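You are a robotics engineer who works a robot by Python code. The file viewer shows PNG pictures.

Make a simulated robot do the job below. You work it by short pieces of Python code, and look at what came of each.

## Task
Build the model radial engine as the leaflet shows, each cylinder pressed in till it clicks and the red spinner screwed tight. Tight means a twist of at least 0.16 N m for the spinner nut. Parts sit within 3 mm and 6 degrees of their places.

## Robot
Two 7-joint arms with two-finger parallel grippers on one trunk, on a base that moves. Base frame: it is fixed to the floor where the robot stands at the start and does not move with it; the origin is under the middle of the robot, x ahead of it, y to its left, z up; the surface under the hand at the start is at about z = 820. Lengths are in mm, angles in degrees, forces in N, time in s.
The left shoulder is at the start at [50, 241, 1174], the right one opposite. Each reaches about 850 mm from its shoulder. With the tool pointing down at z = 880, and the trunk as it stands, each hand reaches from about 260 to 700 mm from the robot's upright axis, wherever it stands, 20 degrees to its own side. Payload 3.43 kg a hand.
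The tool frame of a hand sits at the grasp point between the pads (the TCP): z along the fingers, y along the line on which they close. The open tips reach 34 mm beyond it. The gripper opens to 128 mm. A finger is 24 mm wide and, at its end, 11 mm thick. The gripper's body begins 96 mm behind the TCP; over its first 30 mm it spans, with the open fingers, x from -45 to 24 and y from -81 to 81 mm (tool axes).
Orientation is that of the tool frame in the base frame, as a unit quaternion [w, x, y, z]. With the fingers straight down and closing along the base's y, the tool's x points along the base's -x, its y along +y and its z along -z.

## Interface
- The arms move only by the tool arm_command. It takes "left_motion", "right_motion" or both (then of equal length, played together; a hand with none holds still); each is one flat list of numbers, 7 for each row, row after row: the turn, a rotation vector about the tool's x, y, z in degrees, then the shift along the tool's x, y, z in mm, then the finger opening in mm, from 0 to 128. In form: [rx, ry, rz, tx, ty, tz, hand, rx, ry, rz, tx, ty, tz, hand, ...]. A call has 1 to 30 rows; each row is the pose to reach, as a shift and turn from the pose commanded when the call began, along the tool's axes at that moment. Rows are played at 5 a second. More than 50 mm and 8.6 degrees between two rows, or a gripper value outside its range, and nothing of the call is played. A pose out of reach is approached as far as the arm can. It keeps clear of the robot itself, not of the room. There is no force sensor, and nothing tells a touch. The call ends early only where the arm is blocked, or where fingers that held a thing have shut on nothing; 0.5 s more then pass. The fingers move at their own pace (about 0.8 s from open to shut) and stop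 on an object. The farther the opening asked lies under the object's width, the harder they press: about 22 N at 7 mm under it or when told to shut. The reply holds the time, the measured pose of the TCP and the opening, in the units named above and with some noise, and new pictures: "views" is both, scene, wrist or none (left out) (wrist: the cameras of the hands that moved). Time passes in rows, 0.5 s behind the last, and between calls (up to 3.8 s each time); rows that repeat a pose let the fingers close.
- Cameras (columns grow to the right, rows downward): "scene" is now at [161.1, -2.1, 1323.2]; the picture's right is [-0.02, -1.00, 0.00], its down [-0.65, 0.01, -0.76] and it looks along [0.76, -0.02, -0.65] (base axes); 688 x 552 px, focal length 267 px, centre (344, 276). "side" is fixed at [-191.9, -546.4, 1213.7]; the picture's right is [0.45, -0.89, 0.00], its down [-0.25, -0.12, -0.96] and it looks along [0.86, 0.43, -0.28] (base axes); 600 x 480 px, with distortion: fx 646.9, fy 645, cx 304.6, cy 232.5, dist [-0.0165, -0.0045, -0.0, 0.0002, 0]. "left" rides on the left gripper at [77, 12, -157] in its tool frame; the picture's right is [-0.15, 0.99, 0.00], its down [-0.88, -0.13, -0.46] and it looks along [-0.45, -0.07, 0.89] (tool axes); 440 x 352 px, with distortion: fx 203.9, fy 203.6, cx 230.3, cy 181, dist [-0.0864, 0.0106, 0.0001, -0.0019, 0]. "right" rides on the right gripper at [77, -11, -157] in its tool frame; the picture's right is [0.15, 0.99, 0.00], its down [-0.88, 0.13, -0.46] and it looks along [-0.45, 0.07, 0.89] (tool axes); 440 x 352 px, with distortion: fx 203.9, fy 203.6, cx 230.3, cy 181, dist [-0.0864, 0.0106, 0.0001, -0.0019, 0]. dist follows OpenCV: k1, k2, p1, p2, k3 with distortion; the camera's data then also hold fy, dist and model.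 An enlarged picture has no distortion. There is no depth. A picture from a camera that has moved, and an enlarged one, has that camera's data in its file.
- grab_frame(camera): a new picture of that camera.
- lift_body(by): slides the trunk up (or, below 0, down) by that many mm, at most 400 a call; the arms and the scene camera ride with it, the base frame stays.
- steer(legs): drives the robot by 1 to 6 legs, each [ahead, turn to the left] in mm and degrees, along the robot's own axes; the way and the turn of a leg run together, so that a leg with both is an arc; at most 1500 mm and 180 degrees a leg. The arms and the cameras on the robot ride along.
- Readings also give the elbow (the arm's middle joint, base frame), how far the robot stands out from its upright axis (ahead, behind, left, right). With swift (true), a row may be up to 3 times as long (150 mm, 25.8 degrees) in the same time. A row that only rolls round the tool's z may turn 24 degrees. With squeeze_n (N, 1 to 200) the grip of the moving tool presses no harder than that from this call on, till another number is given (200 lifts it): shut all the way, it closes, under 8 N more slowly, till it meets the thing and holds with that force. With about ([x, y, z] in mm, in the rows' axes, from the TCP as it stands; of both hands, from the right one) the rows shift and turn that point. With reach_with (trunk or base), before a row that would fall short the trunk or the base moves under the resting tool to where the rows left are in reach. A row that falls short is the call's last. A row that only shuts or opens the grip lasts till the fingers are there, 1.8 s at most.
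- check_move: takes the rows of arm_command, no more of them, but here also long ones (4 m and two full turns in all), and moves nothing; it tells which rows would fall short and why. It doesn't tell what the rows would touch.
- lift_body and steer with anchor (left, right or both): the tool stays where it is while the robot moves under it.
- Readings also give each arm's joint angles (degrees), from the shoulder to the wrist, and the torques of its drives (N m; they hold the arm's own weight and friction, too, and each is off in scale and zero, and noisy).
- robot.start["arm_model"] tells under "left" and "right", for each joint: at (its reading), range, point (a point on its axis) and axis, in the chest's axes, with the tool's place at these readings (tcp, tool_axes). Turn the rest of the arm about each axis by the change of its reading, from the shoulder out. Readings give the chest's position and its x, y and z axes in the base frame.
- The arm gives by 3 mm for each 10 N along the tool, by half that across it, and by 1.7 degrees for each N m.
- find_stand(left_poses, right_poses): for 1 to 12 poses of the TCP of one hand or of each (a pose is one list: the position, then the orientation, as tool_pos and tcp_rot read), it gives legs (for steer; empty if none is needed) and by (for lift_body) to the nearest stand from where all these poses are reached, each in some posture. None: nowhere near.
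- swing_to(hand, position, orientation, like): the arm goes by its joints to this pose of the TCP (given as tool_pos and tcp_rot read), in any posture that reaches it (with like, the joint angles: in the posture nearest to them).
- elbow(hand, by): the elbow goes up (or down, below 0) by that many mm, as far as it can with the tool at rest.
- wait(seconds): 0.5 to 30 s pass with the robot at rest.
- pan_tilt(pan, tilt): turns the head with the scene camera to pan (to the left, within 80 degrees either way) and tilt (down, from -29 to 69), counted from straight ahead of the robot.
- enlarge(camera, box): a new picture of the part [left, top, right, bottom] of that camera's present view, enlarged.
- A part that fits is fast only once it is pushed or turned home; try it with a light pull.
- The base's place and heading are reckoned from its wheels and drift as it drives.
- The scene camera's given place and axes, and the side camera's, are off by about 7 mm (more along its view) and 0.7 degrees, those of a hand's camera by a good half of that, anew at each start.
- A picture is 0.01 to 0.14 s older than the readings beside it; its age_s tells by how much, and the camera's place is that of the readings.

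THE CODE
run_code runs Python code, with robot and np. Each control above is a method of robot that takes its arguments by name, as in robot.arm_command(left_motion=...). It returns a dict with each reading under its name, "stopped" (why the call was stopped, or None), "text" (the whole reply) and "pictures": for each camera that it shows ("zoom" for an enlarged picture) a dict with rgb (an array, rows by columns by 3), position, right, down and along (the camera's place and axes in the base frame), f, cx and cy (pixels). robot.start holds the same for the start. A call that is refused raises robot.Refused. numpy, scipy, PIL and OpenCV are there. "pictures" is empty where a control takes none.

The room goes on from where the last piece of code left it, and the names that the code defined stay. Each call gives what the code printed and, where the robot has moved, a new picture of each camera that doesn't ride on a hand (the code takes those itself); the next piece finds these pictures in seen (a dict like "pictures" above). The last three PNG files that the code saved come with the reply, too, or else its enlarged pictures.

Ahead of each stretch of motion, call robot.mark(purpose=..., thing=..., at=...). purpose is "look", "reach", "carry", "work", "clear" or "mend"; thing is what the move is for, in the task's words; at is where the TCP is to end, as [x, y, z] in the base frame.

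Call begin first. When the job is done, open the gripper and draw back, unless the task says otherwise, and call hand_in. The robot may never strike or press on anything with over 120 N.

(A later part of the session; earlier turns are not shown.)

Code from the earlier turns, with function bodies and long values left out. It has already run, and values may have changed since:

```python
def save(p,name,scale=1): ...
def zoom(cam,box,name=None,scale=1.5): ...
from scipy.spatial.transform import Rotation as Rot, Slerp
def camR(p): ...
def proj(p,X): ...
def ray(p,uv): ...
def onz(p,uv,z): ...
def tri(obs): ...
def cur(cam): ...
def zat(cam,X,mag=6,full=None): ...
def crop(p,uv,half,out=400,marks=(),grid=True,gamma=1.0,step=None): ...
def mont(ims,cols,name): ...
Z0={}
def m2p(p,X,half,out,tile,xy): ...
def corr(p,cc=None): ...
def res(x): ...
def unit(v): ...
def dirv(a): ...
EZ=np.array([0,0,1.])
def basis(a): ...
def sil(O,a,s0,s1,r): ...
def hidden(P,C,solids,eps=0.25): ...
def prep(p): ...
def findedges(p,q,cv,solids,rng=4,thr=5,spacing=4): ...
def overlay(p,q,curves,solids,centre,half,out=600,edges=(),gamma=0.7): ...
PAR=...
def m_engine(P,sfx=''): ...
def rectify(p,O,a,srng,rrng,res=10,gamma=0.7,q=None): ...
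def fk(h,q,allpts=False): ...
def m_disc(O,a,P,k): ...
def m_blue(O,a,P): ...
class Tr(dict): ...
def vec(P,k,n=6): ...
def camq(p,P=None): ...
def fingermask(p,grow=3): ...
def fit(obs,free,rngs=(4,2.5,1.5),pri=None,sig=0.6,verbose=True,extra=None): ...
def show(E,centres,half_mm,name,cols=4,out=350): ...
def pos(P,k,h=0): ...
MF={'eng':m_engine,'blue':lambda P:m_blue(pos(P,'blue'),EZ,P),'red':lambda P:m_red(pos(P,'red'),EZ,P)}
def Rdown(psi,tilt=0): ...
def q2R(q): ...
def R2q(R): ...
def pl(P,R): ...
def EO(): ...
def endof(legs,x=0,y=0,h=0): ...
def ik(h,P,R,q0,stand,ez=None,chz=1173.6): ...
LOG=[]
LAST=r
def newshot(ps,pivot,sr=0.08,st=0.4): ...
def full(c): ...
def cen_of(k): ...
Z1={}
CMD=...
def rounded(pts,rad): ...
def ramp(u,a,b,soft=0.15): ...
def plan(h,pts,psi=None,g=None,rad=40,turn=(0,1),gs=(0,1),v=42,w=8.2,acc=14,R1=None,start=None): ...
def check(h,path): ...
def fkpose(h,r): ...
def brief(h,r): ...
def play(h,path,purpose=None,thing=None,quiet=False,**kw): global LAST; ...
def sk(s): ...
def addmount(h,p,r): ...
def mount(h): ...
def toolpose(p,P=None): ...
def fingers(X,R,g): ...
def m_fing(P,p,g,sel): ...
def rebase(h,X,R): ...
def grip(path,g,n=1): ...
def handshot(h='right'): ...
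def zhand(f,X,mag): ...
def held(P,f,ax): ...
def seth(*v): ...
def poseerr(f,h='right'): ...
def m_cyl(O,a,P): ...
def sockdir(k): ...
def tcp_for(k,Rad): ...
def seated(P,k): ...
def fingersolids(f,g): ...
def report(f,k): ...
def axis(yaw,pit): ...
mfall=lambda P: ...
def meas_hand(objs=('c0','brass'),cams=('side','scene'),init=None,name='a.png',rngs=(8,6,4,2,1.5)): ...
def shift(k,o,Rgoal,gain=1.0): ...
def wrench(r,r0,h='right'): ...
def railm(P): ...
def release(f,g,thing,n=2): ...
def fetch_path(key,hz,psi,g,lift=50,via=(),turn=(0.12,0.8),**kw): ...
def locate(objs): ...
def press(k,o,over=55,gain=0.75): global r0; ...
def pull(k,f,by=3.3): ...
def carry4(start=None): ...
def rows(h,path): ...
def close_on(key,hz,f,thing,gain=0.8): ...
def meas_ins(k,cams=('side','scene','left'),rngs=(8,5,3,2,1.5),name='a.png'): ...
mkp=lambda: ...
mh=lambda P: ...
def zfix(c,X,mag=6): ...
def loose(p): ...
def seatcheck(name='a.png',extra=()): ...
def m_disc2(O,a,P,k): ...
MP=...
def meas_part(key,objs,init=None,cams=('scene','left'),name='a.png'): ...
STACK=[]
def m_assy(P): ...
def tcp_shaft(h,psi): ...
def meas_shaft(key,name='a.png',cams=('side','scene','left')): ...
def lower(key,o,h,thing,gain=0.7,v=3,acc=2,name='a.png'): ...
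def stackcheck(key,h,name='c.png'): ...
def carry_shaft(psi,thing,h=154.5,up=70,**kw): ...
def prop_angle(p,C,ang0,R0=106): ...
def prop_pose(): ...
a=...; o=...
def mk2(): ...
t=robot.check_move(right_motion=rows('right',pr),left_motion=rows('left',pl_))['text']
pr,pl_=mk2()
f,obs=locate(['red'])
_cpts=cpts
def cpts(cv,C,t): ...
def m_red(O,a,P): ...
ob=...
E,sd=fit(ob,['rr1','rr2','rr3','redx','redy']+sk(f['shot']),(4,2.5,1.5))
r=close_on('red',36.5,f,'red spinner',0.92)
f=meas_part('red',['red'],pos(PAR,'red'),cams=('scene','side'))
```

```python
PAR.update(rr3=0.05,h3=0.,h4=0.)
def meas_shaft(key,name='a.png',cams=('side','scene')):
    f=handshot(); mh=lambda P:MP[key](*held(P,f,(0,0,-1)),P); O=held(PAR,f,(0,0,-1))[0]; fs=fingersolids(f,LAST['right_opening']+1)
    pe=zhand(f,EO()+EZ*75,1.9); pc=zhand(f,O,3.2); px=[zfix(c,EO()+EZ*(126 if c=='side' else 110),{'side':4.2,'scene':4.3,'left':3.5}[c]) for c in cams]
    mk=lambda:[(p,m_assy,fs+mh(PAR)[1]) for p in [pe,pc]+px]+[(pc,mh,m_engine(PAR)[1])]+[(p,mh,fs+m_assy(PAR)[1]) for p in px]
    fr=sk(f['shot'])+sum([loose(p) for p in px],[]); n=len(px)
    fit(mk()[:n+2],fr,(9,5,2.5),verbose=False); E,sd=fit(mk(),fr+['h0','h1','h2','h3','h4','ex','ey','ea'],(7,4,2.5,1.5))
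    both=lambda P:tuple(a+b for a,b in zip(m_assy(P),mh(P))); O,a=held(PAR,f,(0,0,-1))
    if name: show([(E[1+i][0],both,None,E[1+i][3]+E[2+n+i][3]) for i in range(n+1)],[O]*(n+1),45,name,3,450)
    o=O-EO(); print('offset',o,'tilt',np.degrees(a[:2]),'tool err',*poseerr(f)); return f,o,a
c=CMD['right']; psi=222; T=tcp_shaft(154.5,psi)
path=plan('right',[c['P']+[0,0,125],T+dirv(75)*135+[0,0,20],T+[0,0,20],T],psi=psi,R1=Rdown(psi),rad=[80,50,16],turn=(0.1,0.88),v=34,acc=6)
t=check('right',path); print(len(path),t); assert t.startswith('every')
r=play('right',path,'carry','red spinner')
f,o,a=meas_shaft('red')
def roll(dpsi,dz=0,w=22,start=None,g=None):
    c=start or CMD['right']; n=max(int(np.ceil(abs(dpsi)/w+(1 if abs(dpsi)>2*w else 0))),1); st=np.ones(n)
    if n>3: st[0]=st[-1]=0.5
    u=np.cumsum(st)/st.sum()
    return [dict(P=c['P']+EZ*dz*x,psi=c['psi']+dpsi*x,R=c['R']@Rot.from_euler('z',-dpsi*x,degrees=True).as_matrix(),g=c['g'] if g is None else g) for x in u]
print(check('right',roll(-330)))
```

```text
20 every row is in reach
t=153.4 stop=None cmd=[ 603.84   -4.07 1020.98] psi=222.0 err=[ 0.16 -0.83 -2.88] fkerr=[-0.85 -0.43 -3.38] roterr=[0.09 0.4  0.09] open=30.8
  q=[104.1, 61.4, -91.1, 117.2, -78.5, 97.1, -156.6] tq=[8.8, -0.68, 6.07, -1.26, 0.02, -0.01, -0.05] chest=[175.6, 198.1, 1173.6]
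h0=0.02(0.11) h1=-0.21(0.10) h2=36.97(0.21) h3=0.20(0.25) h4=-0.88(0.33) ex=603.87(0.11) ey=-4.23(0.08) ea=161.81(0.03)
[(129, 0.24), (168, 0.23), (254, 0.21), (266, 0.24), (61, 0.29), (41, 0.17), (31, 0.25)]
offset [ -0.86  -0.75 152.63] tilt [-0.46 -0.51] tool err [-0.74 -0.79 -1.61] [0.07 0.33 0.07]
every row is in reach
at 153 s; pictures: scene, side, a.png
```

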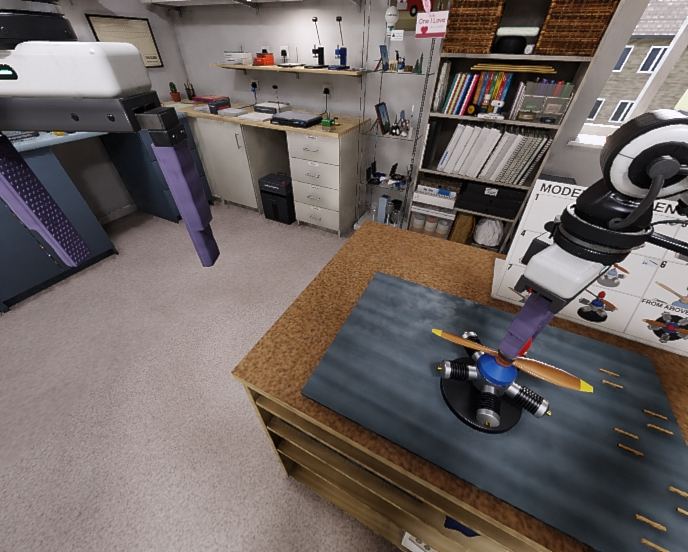

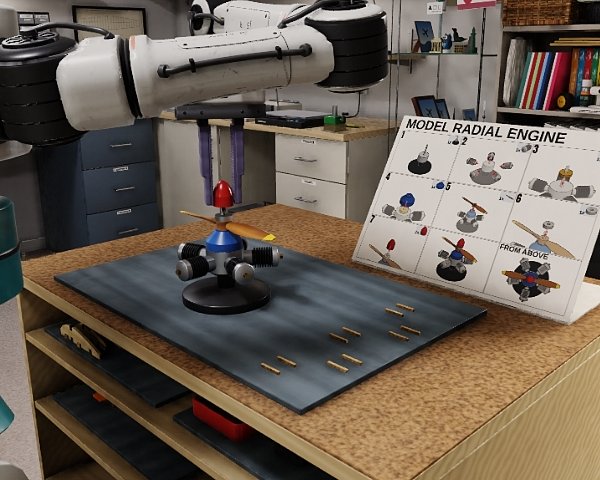

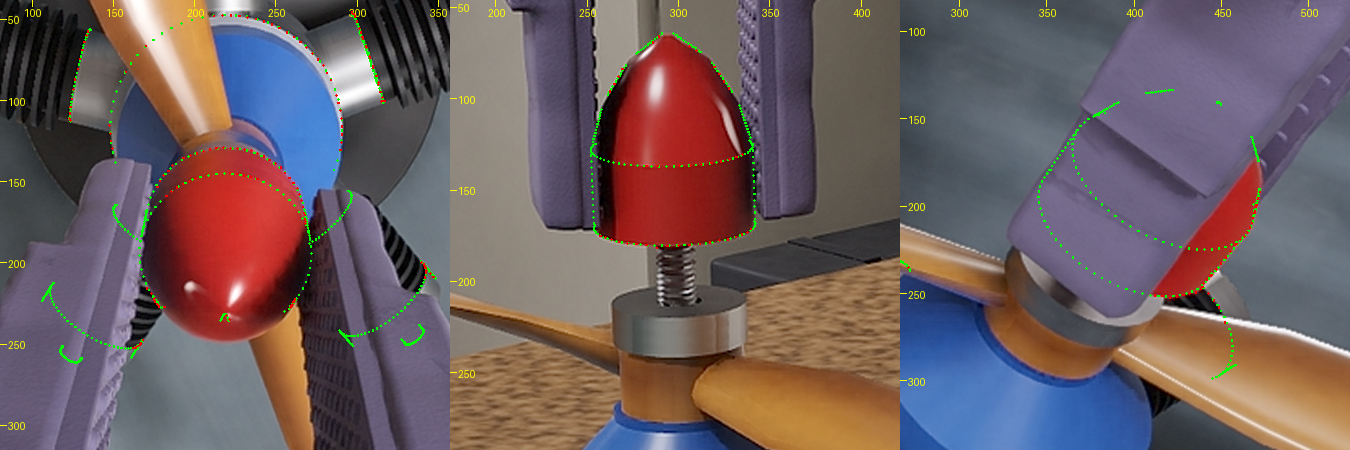

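```python
rfree=LAST; c=CMD['right']; d=-0.7*np.r_[o[:2],0]
r=play('right',plan('right',[c['P']+d-EZ*1.5,c['P']+d-EZ*7.5],v=2,acc=1.5,rad=0.5),'carry','red spinner'); print(wrench(r,rfree))
f,o,a=meas_shaft('red')
```

```text
t=155.1 stop=None cmd=[ 604.44   -3.54 1013.48] psi=222.0 err=[ 0.86 -0.16 -0.68] fkerr=[ 0.68  0.06 -1.85] roterr=[-0.06  0.47  0.09] open=30.8
  q=[103.3, 61.2, -91.4, 116.9, -79.2, 96.4, -156.8] tq=[9.02, -1.74, 6.1, -1.93, -0.21, -0.06, -0.06] chest=[175.5, 198.2, 1173.6]
[ 1.02  0.2  -0.01]
h0=0.11(0.10) h1=-0.18(0.10) h2=36.96(0.21) h3=0.24(0.26) h4=-0.65(0.34) ex=603.80(0.11) ey=-4.24(0.08) ea=161.80(0.04)
[(128, 0.23), (157, 0.21), (254, 0.22), (267, 0.24), (59, 0.24), (42, 0.03), (29, 0.27)]
offset [  0.78  -0.15 146.74] tilt [-0.23 -0.34] tool err [ 0.37 -0.7  -0.02] [0.09 0.41 0.08]
at 155 s; pictures: scene, side, a.png
```

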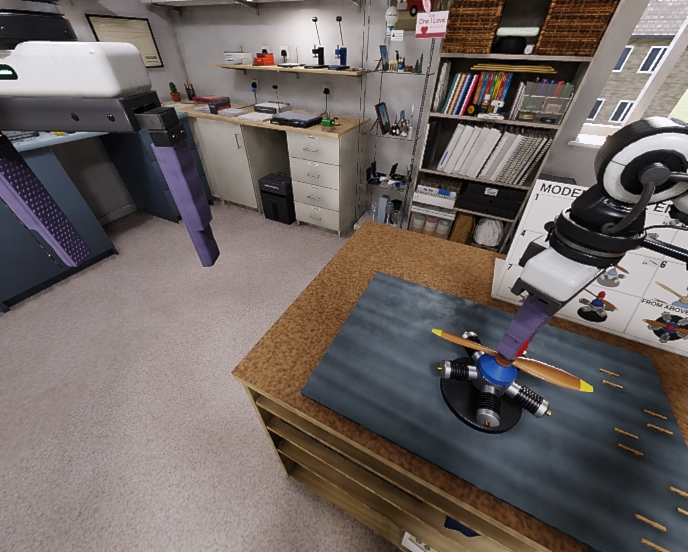

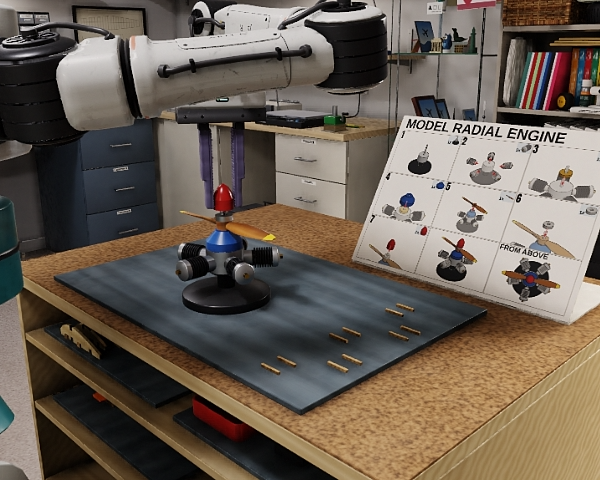

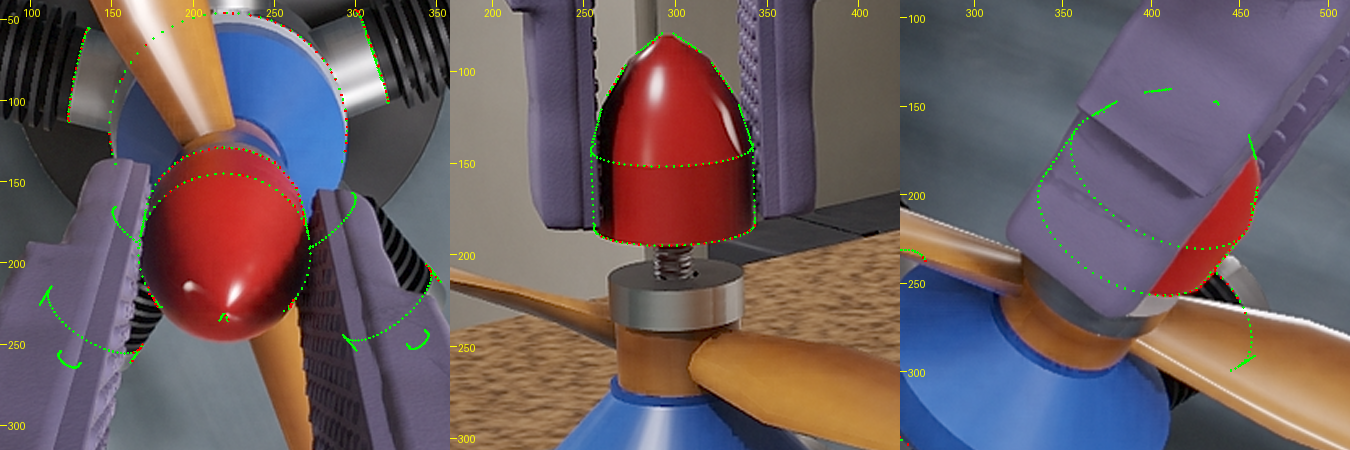

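```python
c=CMD['right']; d=-0.6*np.r_[o[:2],0]
r=play('right',plan('right',[c['P']+d-EZ*4.5],v=2,acc=1.5),'carry','red spinner'); print(wrench(r,rfree))
f,o,a=meas_shaft('red')
```

```text
t=156.1 stop=None cmd=[ 603.97   -3.45 1008.98] psi=222.0 err=[-0.07  0.25 -0.58] fkerr=[-0.13 -0.26 -1.09] roterr=[ 0.3  -0.13  0.2 ] open=30.8
  q=[102.8, 61.9, -91.4, 117.9, -80.0, 95.6, -156.7] tq=[7.8, -1.29, 4.98, -1.99, -0.31, 0.52, 0.03] chest=[175.4, 198.5, 1173.7]
[ 0.49 -1.91 -2.87]
h0=0.09(0.11) h1=-0.24(0.10) h2=37.04(0.21) h3=0.19(0.25) h4=-0.45(0.35) ex=603.80(0.11) ey=-4.30(0.08) ea=161.80(0.03)
[(131, 0.25), (166, 0.24), (256, 0.23), (270, 0.25), (55, 0.26), (39, 0.06), (28, 0.28)]
offset [  0.25   0.12 142.6 ] tilt [-0.58 -0.42] tool err [-0.1  -0.66  0.43] [ 0.26 -0.12  0.09]
at 156 s; pictures: scene, side, a.png
```

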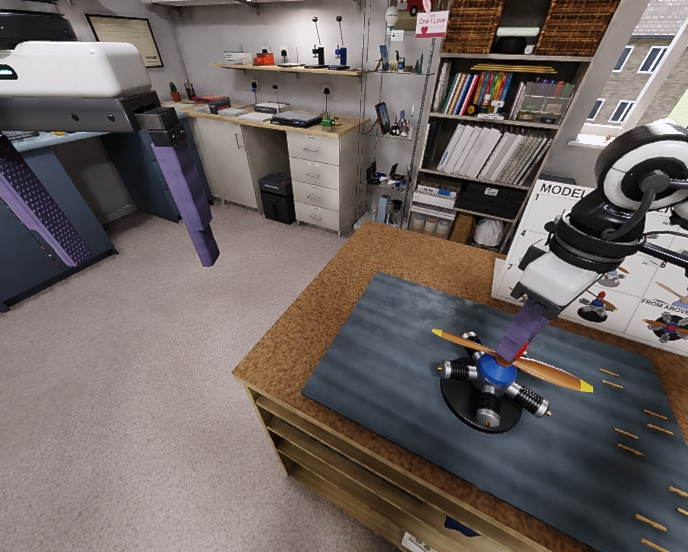

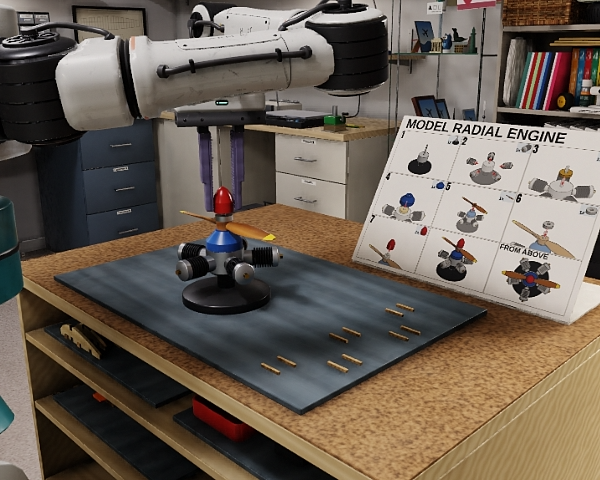

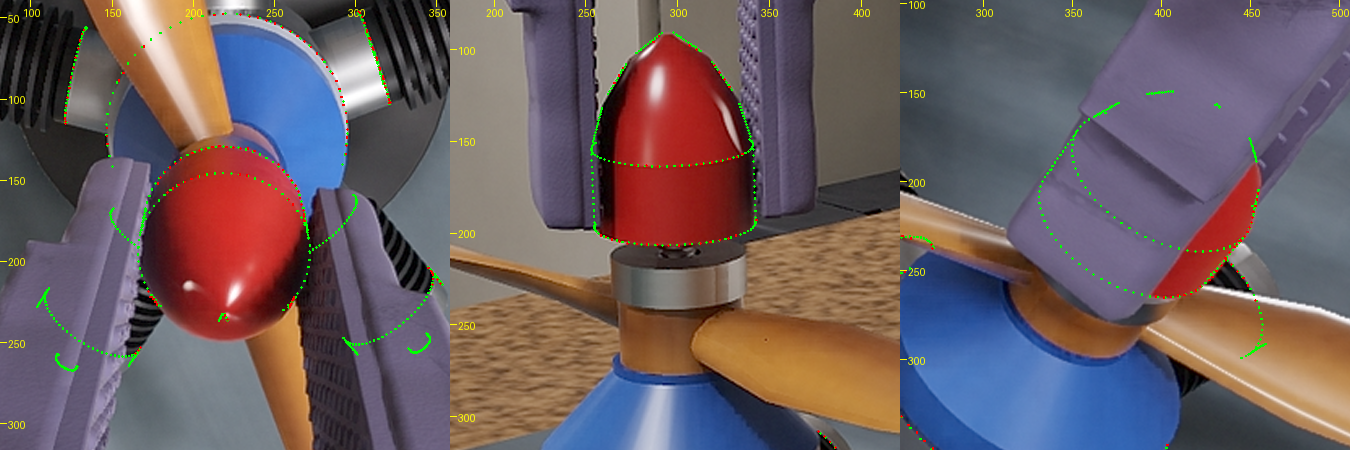

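```python
c=CMD['right']
r=play('right',plan('right',[c['P']+[-0.1,0.3,-1.6]],v=2,acc=2),'work','red spinner'); print(wrench(r,rfree))
f,o,a=meas_shaft('red')
if o[2]>141.9:
    r=play('right',roll(-180,w=18),'work','red spinner'); print(wrench(r,rfree))
    f,o,a=meas_shaft('red','b.png')
```

```text
t=156.6 stop=None cmd=[ 603.87   -3.15 1007.38] psi=222.0 err=[ 0.03 -0.05  1.02] fkerr=[-0.02 -0.38  0.68] roterr=[ 0.3  -0.13  0.2 ] open=30.8
  q=[102.8, 61.7, -91.4, 117.8, -80.0, 95.7, -156.6] tq=[7.45, -1.15, 4.54, -1.26, -0.08, 0.16, 0.0] chest=[175.2, 198.2, 1173.7]
[ 0.12 -0.5  -4.39]
h0=0.09(0.11) h1=-0.25(0.10) h2=37.02(0.21) h3=0.20(0.24) h4=-0.45(0.36) ex=603.79(0.11) ey=-4.27(0.08) ea=161.80(0.03)
[(132, 0.24), (166, 0.21), (251, 0.22), (269, 0.25), (51, 0.27), (41, 0.07), (28, 0.28)]
offset [  0.24   0.1  142.6 ] tilt [-0.58 -0.36] tool err [-0.01 -0.9   2.  ] [ 0.2  -0.11  0.07]
t=159.2 stop=None cmd=[ 603.87   -3.15 1007.38] psi=42.0 err=[ 0.03 -0.45  0.52] fkerr=[ 0.72 -1.03  0.37] roterr=[-0.19  0.17  0.2 ] open=30.7
  q=[109.9, 61.1, -99.9, 117.5, -77.9, 92.6, 22.7] tq=[8.1, -2.59, 5.72, -1.94, -0.43, -0.66, -0.03] chest=[176.0, 198.0, 1173.5]
[ 2.73  2.08 -3.56]
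h0=0.30(0.12) h1=-0.04(0.10) h2=37.19(0.18) h3=-0.05(0.29) h4=0.30(0.38) ex=603.82(0.11) ey=-4.27(0.08) ea=161.80(0.04)
[(141, 0.25), (160, 0.22), (253, 0.22), (269, 0.24), (56, 0.49), (46, 0.23), (27, 0.28)]
offset [  0.11  -0.08 141.87] tilt [-0.03  0.06] tool err [ 0.01 -1.29  1.44] [-0.23  0.23  0.19]
at 159 s; pictures: scene, side, a.png, b.png
```

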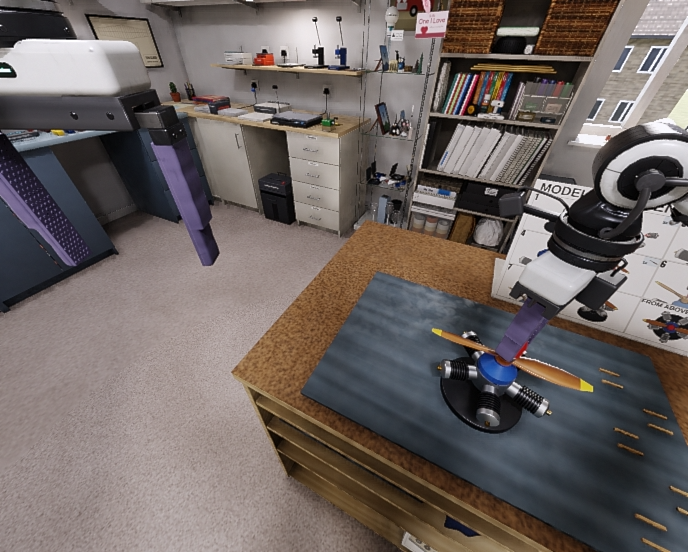

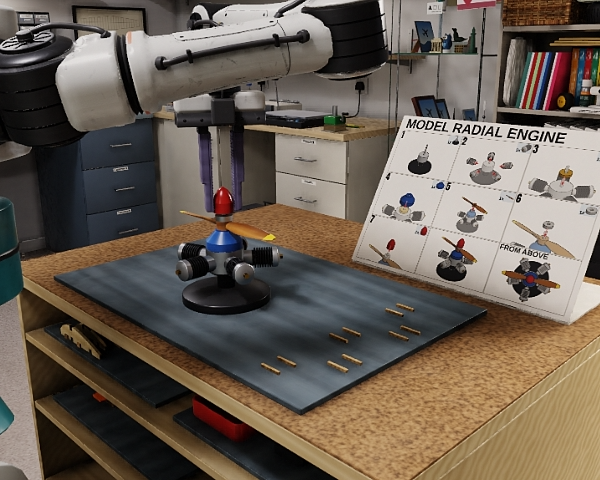

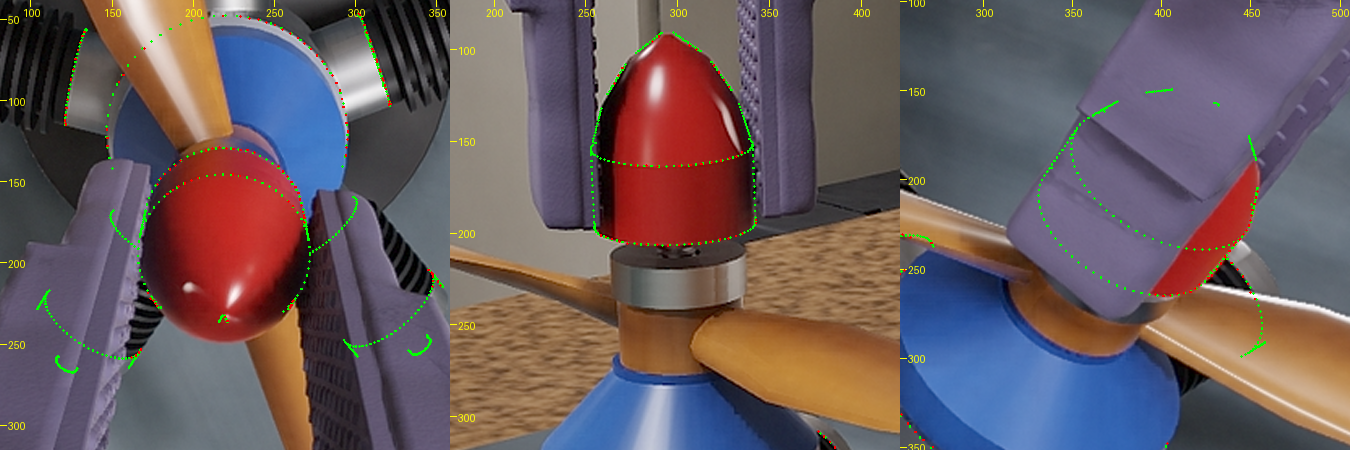

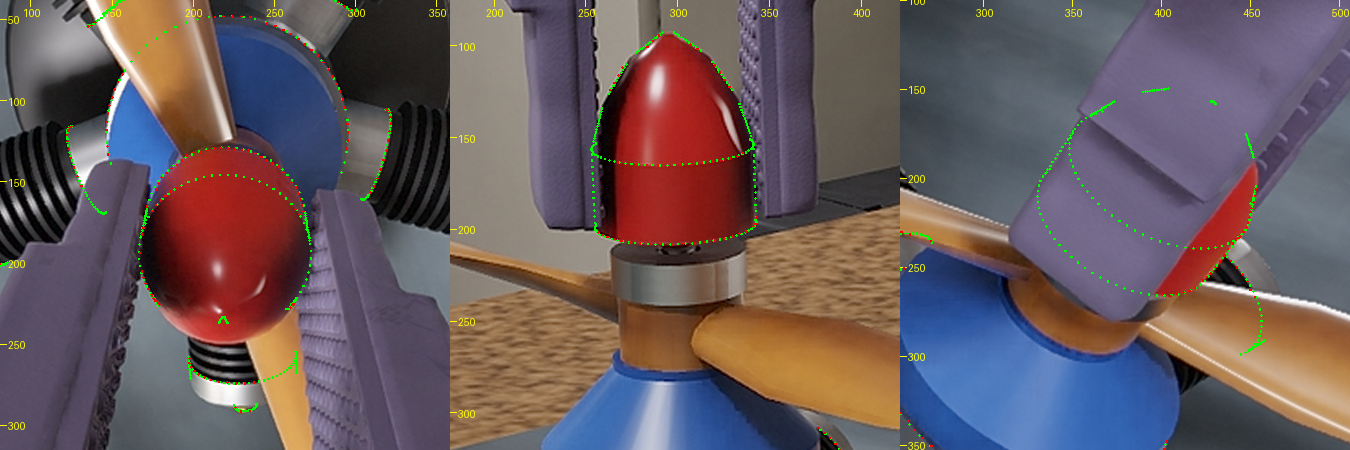

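```python
r=play('right',roll(-143,w=22),'work','red spinner')
f,o,a=meas_shaft('red','a.png')
assert o[2]<141.6
def unwind(psi_to=228,g=42):
    c=CMD['right']; first={**c,'g':g}
    return play('right',[first]+roll(psi_to-c['psi'],w=23.5,start=first),'reach','red spinner')
r=unwind()
def free_red(name='b.png',h=141):
    f=handshot(); PAR.update(kx=0.,ky=0.,kz=float(h),ka=0.,kb=0.); fs=fingersolids(f,LAST['right_opening']+1)
    mk_=lambda P:m_red(np.array([P['ex']+P['kx'],P['ey']+P['ky'],P['mz']+P['kz']]),unit([np.radians(P['ka']),np.radians(P['kb']),1]),P)
    px=[zfix('side',EO()+EZ*126,4.2),zfix('scene',EO()+EZ*110,4.3),zhand(f,EO()+EZ*85,1.9)]
    ob=[(p,m_assy,fs+mk_(PAR)[1]) for p in px]; fr=sum([loose(p) for p in px],[]); fit(ob,fr,(8,5,3),verbose=False)
    E,sd=fit(ob+[(p,mk_,fs) for p in px],fr+['ex','ey','ea','kx','ky','kz','ka','kb'],(5,3,1.5)); show(E[3:],[EO()+EZ*h]*3,45,name,3,450); print('tool err',*poseerr(f)); return f
f=free_red()
```

```text
t=161.1 stop=None cmd=[ 603.87   -3.15 1007.38] psi=-101.0 err=[ 0.23 -0.05  0.02] fkerr=[ 0.27 -0.57 -0.14] roterr=[ 0.25  0.06 -0.12] open=30.7
  q=[116.2, 60.7, -107.5, 117.9, -76.3, 88.9, 165.2] tq=[7.83, -2.45, 4.85, -1.04, 0.46, 0.43, 0.06] chest=[175.7, 198.0, 1174.1]
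h0=0.14(0.10) h1=-0.04(0.10) h2=37.22(0.19) h3=0.01(0.30) h4=-0.15(0.34) ex=603.76(0.10) ey=-4.28(0.08) ea=161.79(0.04)
[(138, 0.25), (160, 0.24), (254, 0.21), (263, 0.24), (55, 0.31), (43, 0.18), (41, 0.5)]
offset [  0.     0.11 141.49] tilt [ 0.01 -0.44] tool err [-0.09 -1.07  1.09] [ 0.3   0.05 -0.15]
t=165.1 stop=None cmd=[ 603.87   -3.15 1007.38] psi=228.0 err=[-0.97 -0.55 -0.98] fkerr=[-1.24 -0.87 -1.39] roterr=[0.22 0.35 0.16] open=41.6
  q=[102.2, 61.8, -91.2, 117.9, -80.0, 95.7, -162.6] tq=[8.5, -1.97, 6.09, -1.62, -0.07, 0.01, -0.02] chest=[175.7, 197.8, 1174.5]
ex=603.80(0.11) ey=-4.29(0.08) ea=161.80(0.04) kx=0.04(0.12) ky=-0.13(0.10) kz=141.32(0.10) ka=0.00(0.41) kb=0.35(0.35)
[(252, 0.23), (266, 0.24), (129, 0.22), (83, 0.27), (38, 0.29), (55, 0.27)]
tool err [-1.23 -1.36 -0.05] [0.32 0.35 0.14]
at 165 s; pictures: scene, side, a.png, b.png
```

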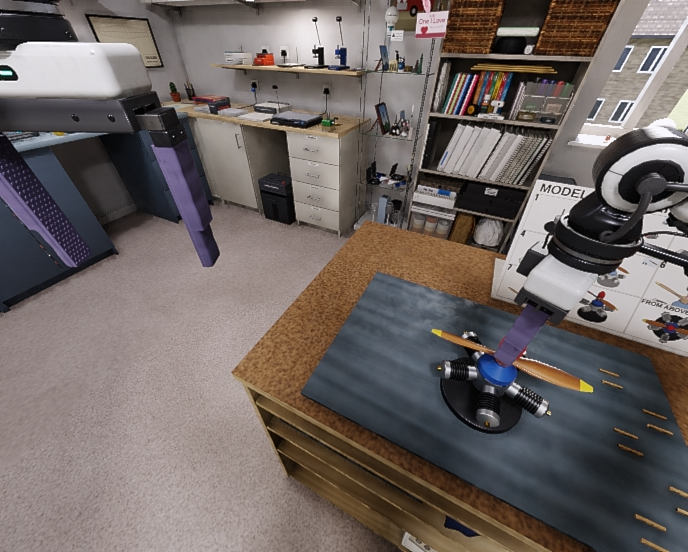

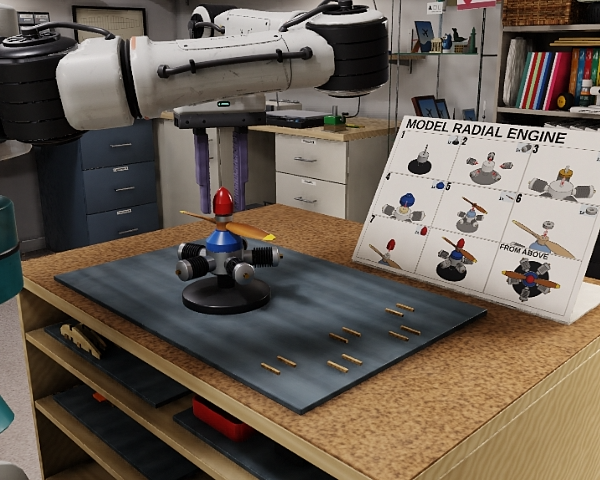

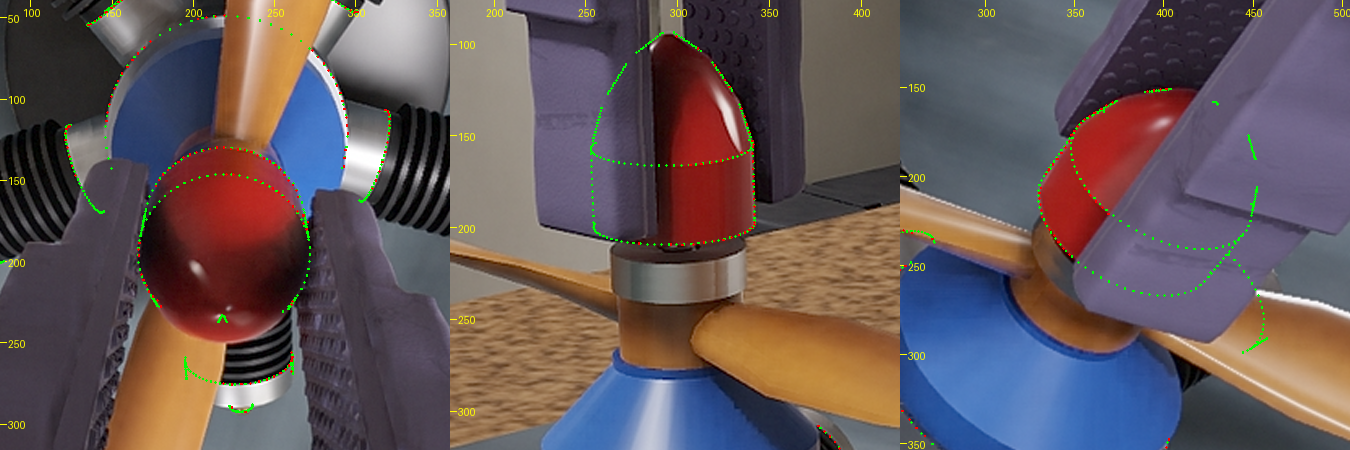

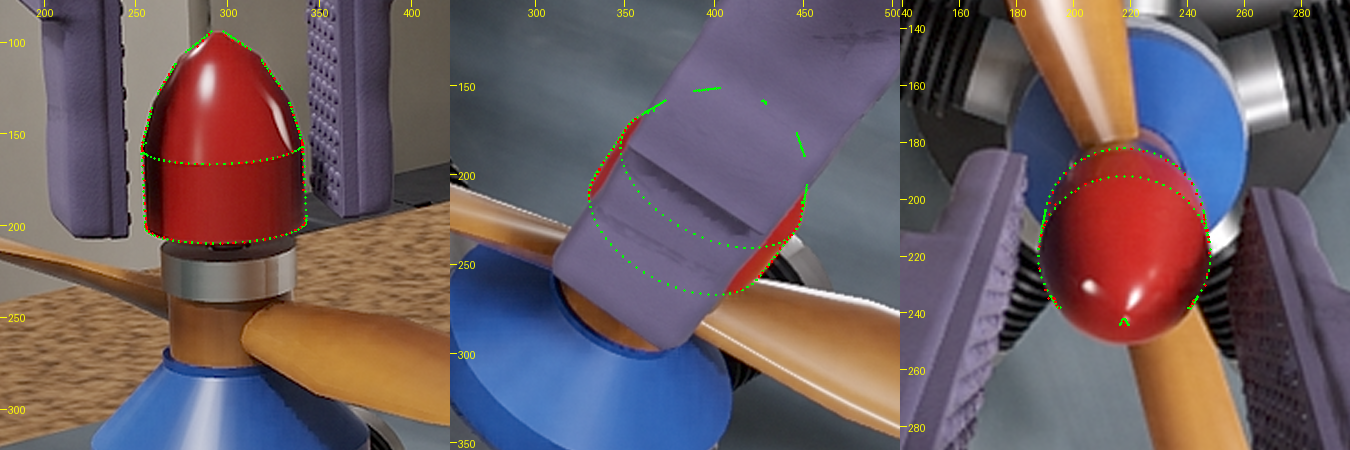

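```python
def stroke(deg=329,dz=1.15,squeeze=None,w=23.5):
    c=CMD['right']; a={**c,'g':0}; b=roll(-8,-dz,start=a); kw={} if squeeze is None else dict(squeeze_n=squeeze)
    return play('right',[a]+b+roll(-(deg-8),w=w,start=b[-1]),'work','red spinner',**kw)
H=[PAR['kz']]
for i in range(2):
    r=stroke(squeeze=12)
    assert abs(r['right_joint torques'][6])<0.16
    r=unwind(); f=free_red('a.png',H[-1]-1.15); H.append(PAR['kz']); print('heights',H)
    if not 0.6<H[-2]-H[-1]<1.8: break
```

```text
t=170.2 stop=None cmd=[ 603.87   -3.15 1006.23] psi=-101.0 err=[-0.37 -1.55 -1.43] fkerr=[ 0.19 -1.45 -1.4 ] roterr=[-0.09 -0.07  0.04] open=31.2
  q=[114.7, 60.9, -106.1, 118.0, -77.0, 89.5, 165.3] tq=[9.76, -2.04, 6.82, -1.86, -0.13, 0.01, -0.07] chest=[175.8, 197.8, 1173.9]
t=174.8 stop=None cmd=[ 603.87   -3.15 1006.23] psi=228.0 err=[ 0.23 -0.15 -0.13] fkerr=[ 0.32 -0.17 -0.83] roterr=[ 0.12  0.3  -0.1 ] open=42.1
  q=[103.0, 61.5, -92.2, 117.6, -79.9, 95.3, -162.5] tq=[8.8, -1.2, 5.84, -1.34, -0.03, -0.08, 0.0] chest=[175.7, 197.8, 1173.9]
ex=603.83(0.11) ey=-4.22(0.08) ea=161.78(0.04) kx=0.15(0.12) ky=0.08(0.11) kz=140.27(0.10) ka=-0.34(0.41) kb=-0.12(0.36)
[(252, 0.21), (265, 0.24), (124, 0.18), (77, 0.15), (26, 0.26), (61, 0.27)]
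tool err [-0.    0.16  0.53] [ 0.15  0.32 -0.05]
heights [np.float64(141.32287073911115), np.float64(140.2687338551127)]
t=179.5 stop=None cmd=[ 603.87   -3.15 1005.08] psi=-101.0 err=[-0.07  0.45 -1.88] fkerr=[-0.04 -0.26 -0.87] roterr=[ 0.32 -0.03  0.04] open=31.2
  q=[115.5, 60.9, -107.2, 118.0, -76.6, 88.7, 165.0] tq=[8.74, -2.13, 5.32, -1.87, -0.21, 0.69, 0.05] chest=[175.7, 198.2, 1173.8]
t=183.5 stop=None cmd=[ 603.87   -3.15 1005.08] psi=228.0 err=[-0.27  0.45 -1.68] fkerr=[ 0.05 -0.09  0.08] roterr=[0.37 0.29 0.16] open=42.3
  q=[102.2, 61.7, -91.2, 117.7, -80.1, 95.6, -162.7] tq=[8.38, -1.62, 6.1, -1.35, -0.08, 0.03, -0.11] chest=[175.6, 198.2, 1173.5]
ex=603.80(0.11) ey=-4.26(0.08) ea=161.79(0.04) kx=0.09(0.11) ky=0.03(0.09) kz=139.11(0.10) ka=-0.21(0.37) kb=-0.06(0.33)
[(254, 0.21), (267, 0.24), (124, 0.22), (81, 0.18), (36, 0.25), (57, 0.33)]
tool err [-0.43 -0.42  0.45] [0.27 0.26 0.24]
heights [np.float64(141.32287073911115), np.float64(140.2687338551127), np.float64(139.11030914218264)]
at 183 s; pictures: scene, side, a.png
```

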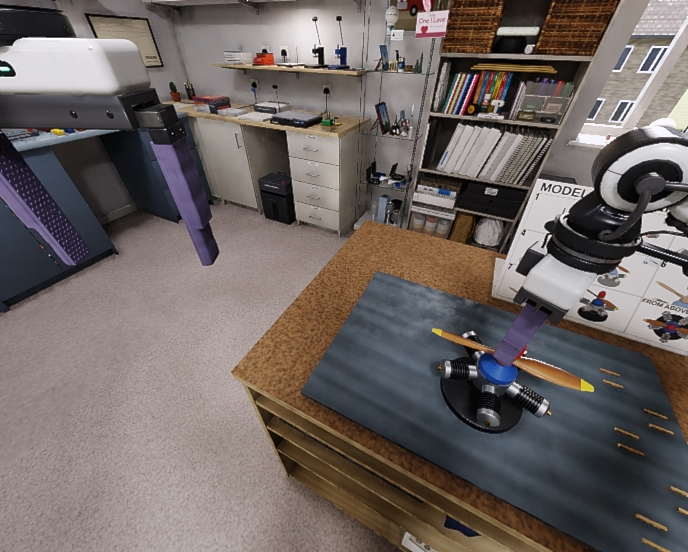

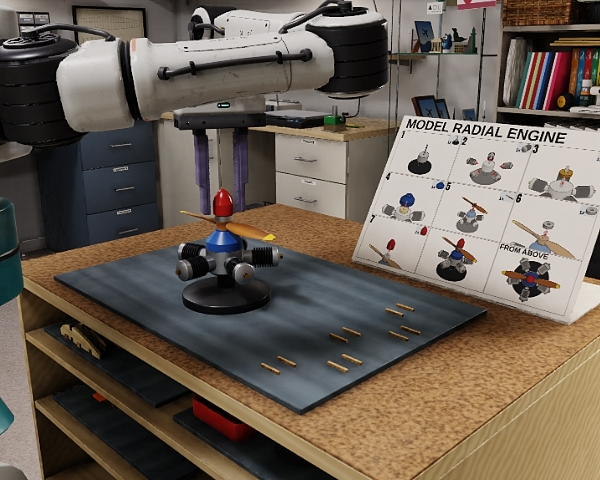

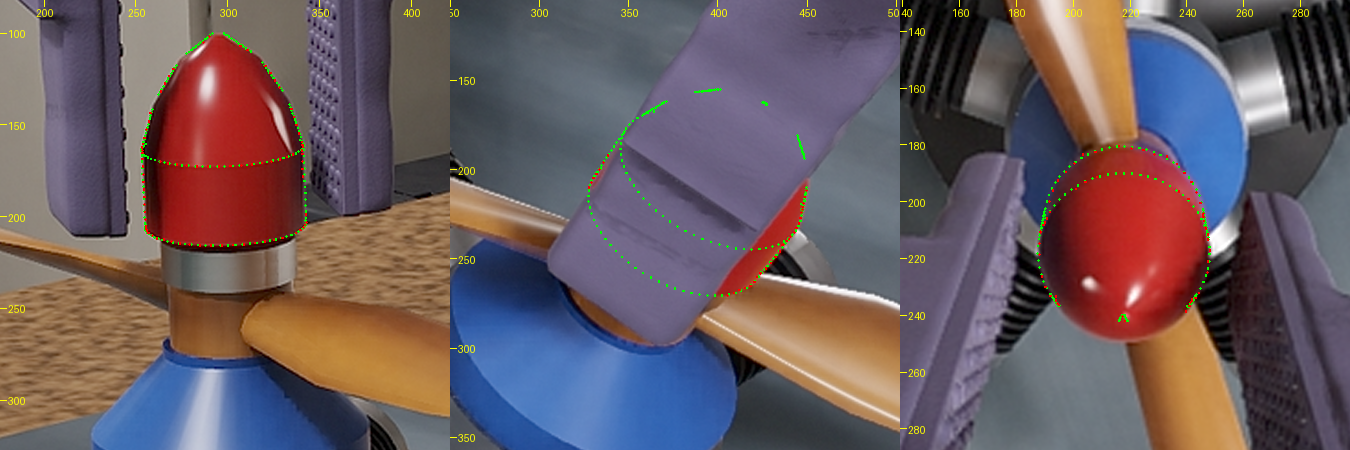

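```python
r=stroke()
assert abs(r['right_joint torques'][6])<0.16
r=unwind(); f=free_red('a.png',H[-1]-1.15); H.append(PAR['kz']); print('heights',H)
T7=np.array([x['right_joint torques'][6] for x in LOG]); print('joint 7 idle torque',T7.mean(),T7.std())
def prop_now():
    O=EO()+EZ*122; res=[(c,prop_angle(zfix(c,O,m),O,71.8)) for c,m in(('side',2.8),('scene',2.6))]; print(res); return res
prop_now();
```

```text
t=187.9 stop=None cmd=[ 603.87   -3.15 1003.93] psi=-101.0 err=[-0.47 -0.45 -1.13] fkerr=[ 0.26  0.56 -0.63] roterr=[ 0.09  0.07 -0.2 ] open=31.2
  q=[114.3, 60.9, -106.1, 118.1, -77.3, 89.2, 165.7] tq=[8.9, -1.95, 5.67, -1.36, 0.05, 0.03, 0.0] chest=[175.9, 199.3, 1174.8]
t=191.9 stop=None cmd=[ 603.87   -3.15 1003.93] psi=228.0 err=[ 0.73  0.05 -1.53] fkerr=[ 0.87  1.23 -0.44] roterr=[0.37 0.29 0.16] open=42.6
  q=[101.6, 61.7, -91.0, 117.7, -80.5, 95.4, -162.8] tq=[8.83, -1.1, 6.06, -1.43, 0.05, 0.08, -0.01] chest=[175.9, 199.3, 1174.4]
ex=603.82(0.11) ey=-4.20(0.08) ea=161.77(0.04) kx=0.18(0.11) ky=0.09(0.10) kz=138.00(0.10) ka=-0.58(0.38) kb=-0.26(0.33)
[(250, 0.21), (265, 0.24), (132, 0.2), (79, 0.28), (34, 0.26), (61, 0.25)]
tool err [ 0.39 -0.7   0.32] [0.36 0.22 0.15]
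heights [np.float64(141.32287073911115), np.float64(140.2687338551127), np.float64(139.11030914218264), np.float64(137.99594406323666)]
joint 7 idle torque -0.023452380952380954 0.0433835070597947
[('side', [(71.13, 113.3, 68), (71.74, 105.4, 373)]), ('scene', [(73.35, 106.8, 327), (71.82, 107.4, 749)])]
at 192 s; pictures: scene, side, a.png
```

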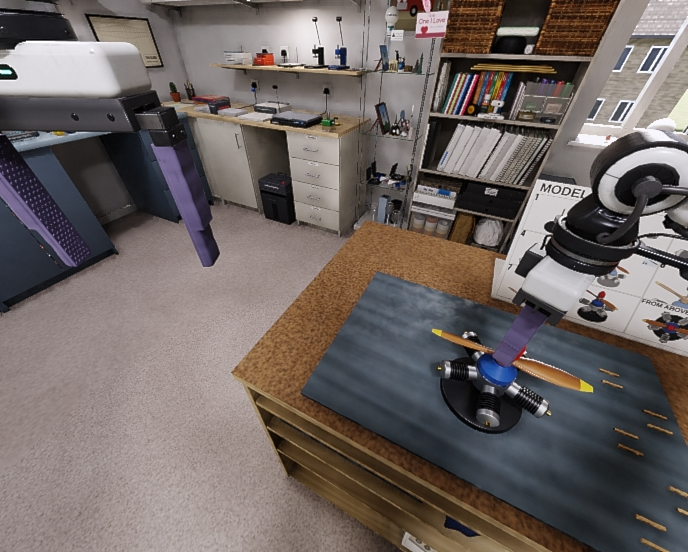

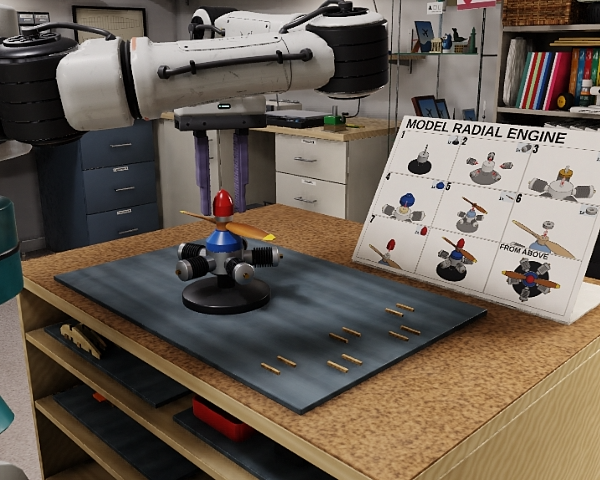

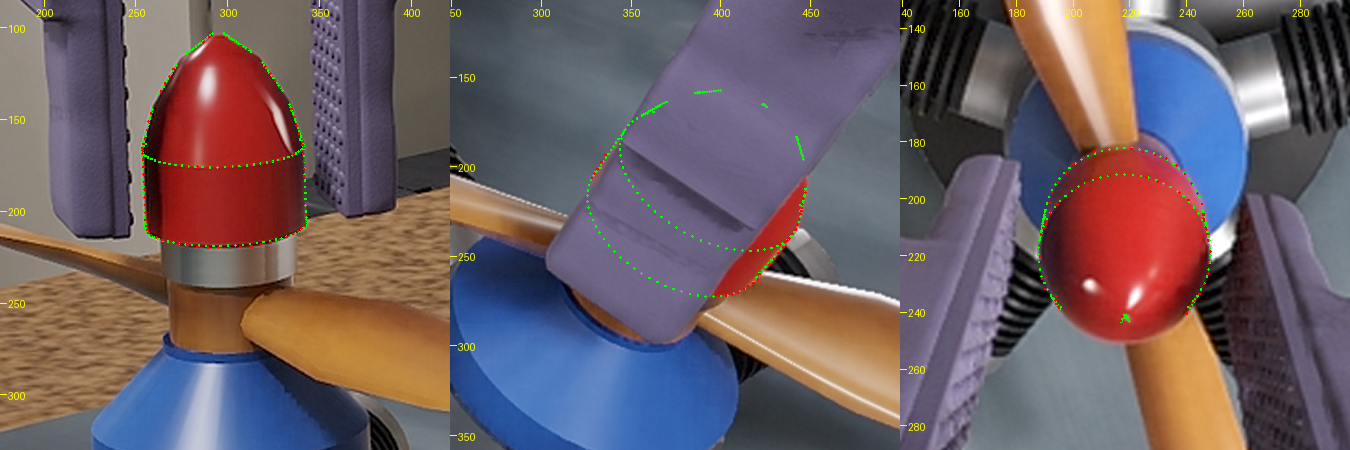

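```python
def prop_ang():
    O=EO()+EZ*122; res=prop_angle(zfix('side',O,2.8),O,71.8); return max(res,key=lambda x:x[2])[0]
def state(r):
    e=np.degrees(Rot.from_matrix(q2R(r['right_tcp_rot'])@CMD['right']['R'].T).as_rotvec())[2]; pa=prop_ang(); tq=r['right_joint torques'][6]+0.023
    print(f"psi={CMD['right']['psi']:.0f} j7={r['right_joint angles'][6]} torque={tq:.2f} lag={e:.2f} prop={pa} open={r['right_opening']}"); return tq,pa
r=stroke(235,0.9); tq,pa=state(r)
while abs(tq)<0.13 and abs(pa-71.8)<1.5 and CMD['right']['psi']>-92:
    r=play('right',roll(-10),'work','red spinner',quiet=True); tq,pa=state(r)
seth(0,0,36.5,0,0,0); f,o,a=meas_shaft('red')
```

```text
t=195.5 stop=None cmd=[ 603.87   -3.15 1003.03] psi=-7.0 err=[ 0.13 -1.35 -0.83] fkerr=[-0.05  0.86 -0.98] roterr=[-0.24 -0.1   0.  ] open=30.8
  q=[109.9, 61.2, -101.0, 118.2, -78.7, 91.4, 72.1] tq=[9.18, -2.79, 6.28, -0.89, 0.43, -0.61, 0.12] chest=[176.0, 199.0, 1174.4]
psi=-7 j7=72.1 torque=0.14 lag=0.00 prop=71.72 open=30.8
h0=-0.32(0.12) h1=-0.17(0.08) h2=35.80(0.20) h3=0.15(0.26) h4=0.41(0.41) ex=603.76(0.11) ey=-4.21(0.08) ea=161.77(0.04)
[(132, 0.24), (146, 0.24), (251, 0.23), (261, 0.24), (60, 0.27), (46, 0.19), (48, 0.22)]
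offset [  0.03   0.01 137.63] tilt [-0.4   0.08] tool err [ 0.22 -1.14  0.16] [-0.18  0.03  0.04]
at 195 s; pictures: scene, side, a.png
```

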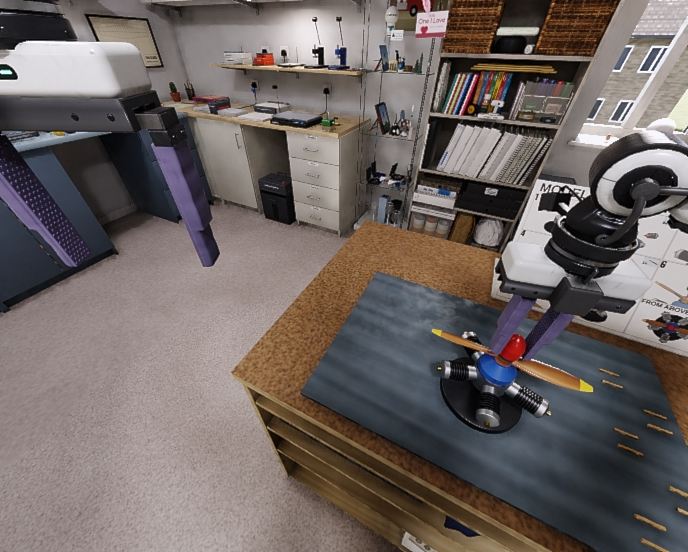

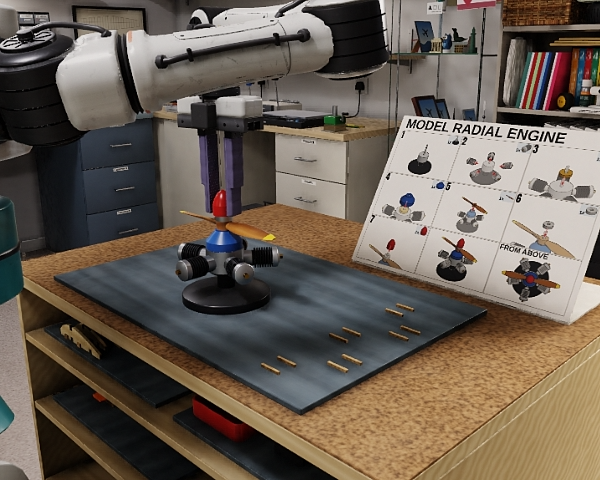

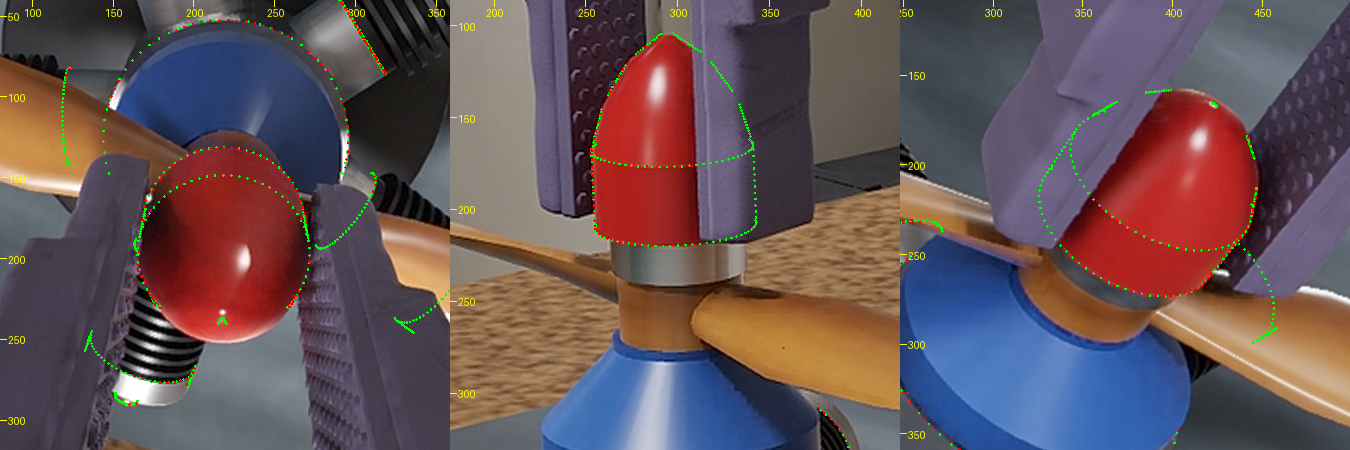

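```python
c=CMD['right']
r=play('right',[dict(c)]+roll(-6,w=3),'work','red spinner',squeeze_n=200); tq,pa=state(r)
for i in range(2):
    if tq>0.36 or abs(pa-71.8)>1.5: break
    r=play('right',roll(-6,w=3),'work','red spinner'); tq,pa=state(r)
f,o,a=meas_shaft('red')
```

```text
t=196.3 stop=None cmd=[ 603.87   -3.15 1003.03] psi=-13.0 err=[ 0.13 -1.35 -0.83] fkerr=[ 0.39  0.6  -0.67] roterr=[-0.01 -0.11  0.48] open=30.9
  q=[109.9, 61.3, -101.0, 118.1, -78.7, 91.3, 77.5] tq=[8.16, -2.95, 5.67, -1.57, 0.44, -0.84, 0.25] chest=[175.7, 199.0, 1174.5]
psi=-13 j7=77.5 torque=0.27 lag=0.48 prop=71.74 open=30.9
t=197.1 stop=None cmd=[ 603.87   -3.15 1003.03] psi=-19.0 err=[ 0.63 -1.65 -0.93] fkerr=[ 0.7   0.2  -0.79] roterr=[ 0.11 -0.02  0.24] open=30.7
  q=[109.9, 61.4, -101.0, 118.0, -78.6, 91.3, 83.7] tq=[8.72, -2.43, 6.06, -1.05, 0.56, -0.76, 0.3] chest=[175.9, 199.0, 1174.4]
psi=-19 j7=83.7 torque=0.32 lag=0.24 prop=71.73 open=30.7
t=197.8 stop=None cmd=[ 603.87   -3.15 1003.03] psi=-25.0 err=[-0.27 -1.25 -0.93] fkerr=[-0.12  0.96 -0.8 ] roterr=[-0.   -0.    0.29] open=31.2
  q=[109.9, 61.2, -101.0, 118.1, -78.6, 91.4, 89.9] tq=[9.1, -2.95, 6.02, -1.24, 0.27, -0.6, 0.24] chest=[175.8, 199.1, 1174.4]
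psi=-25 j7=89.9 torque=0.26 lag=0.29 prop=71.74 open=31.2
h0=0.12(0.13) h1=-0.14(0.09) h2=35.92(0.20) h3=0.06(0.26) h4=0.16(0.39) ex=603.81(0.10) ey=-4.12(0.08) ea=161.74(0.04)
[(147, 0.25), (139, 0.2), (251, 0.23), (266, 0.24), (57, 0.34), (32, 0.2), (49, 0.21)]
offset [ -0.1   -0.02 137.58] tilt [-0.15  0.08] tool err [-0.31 -1.03  0.22] [-0.07  0.01  0.19]
at 198 s; pictures: scene, side, a.png
```

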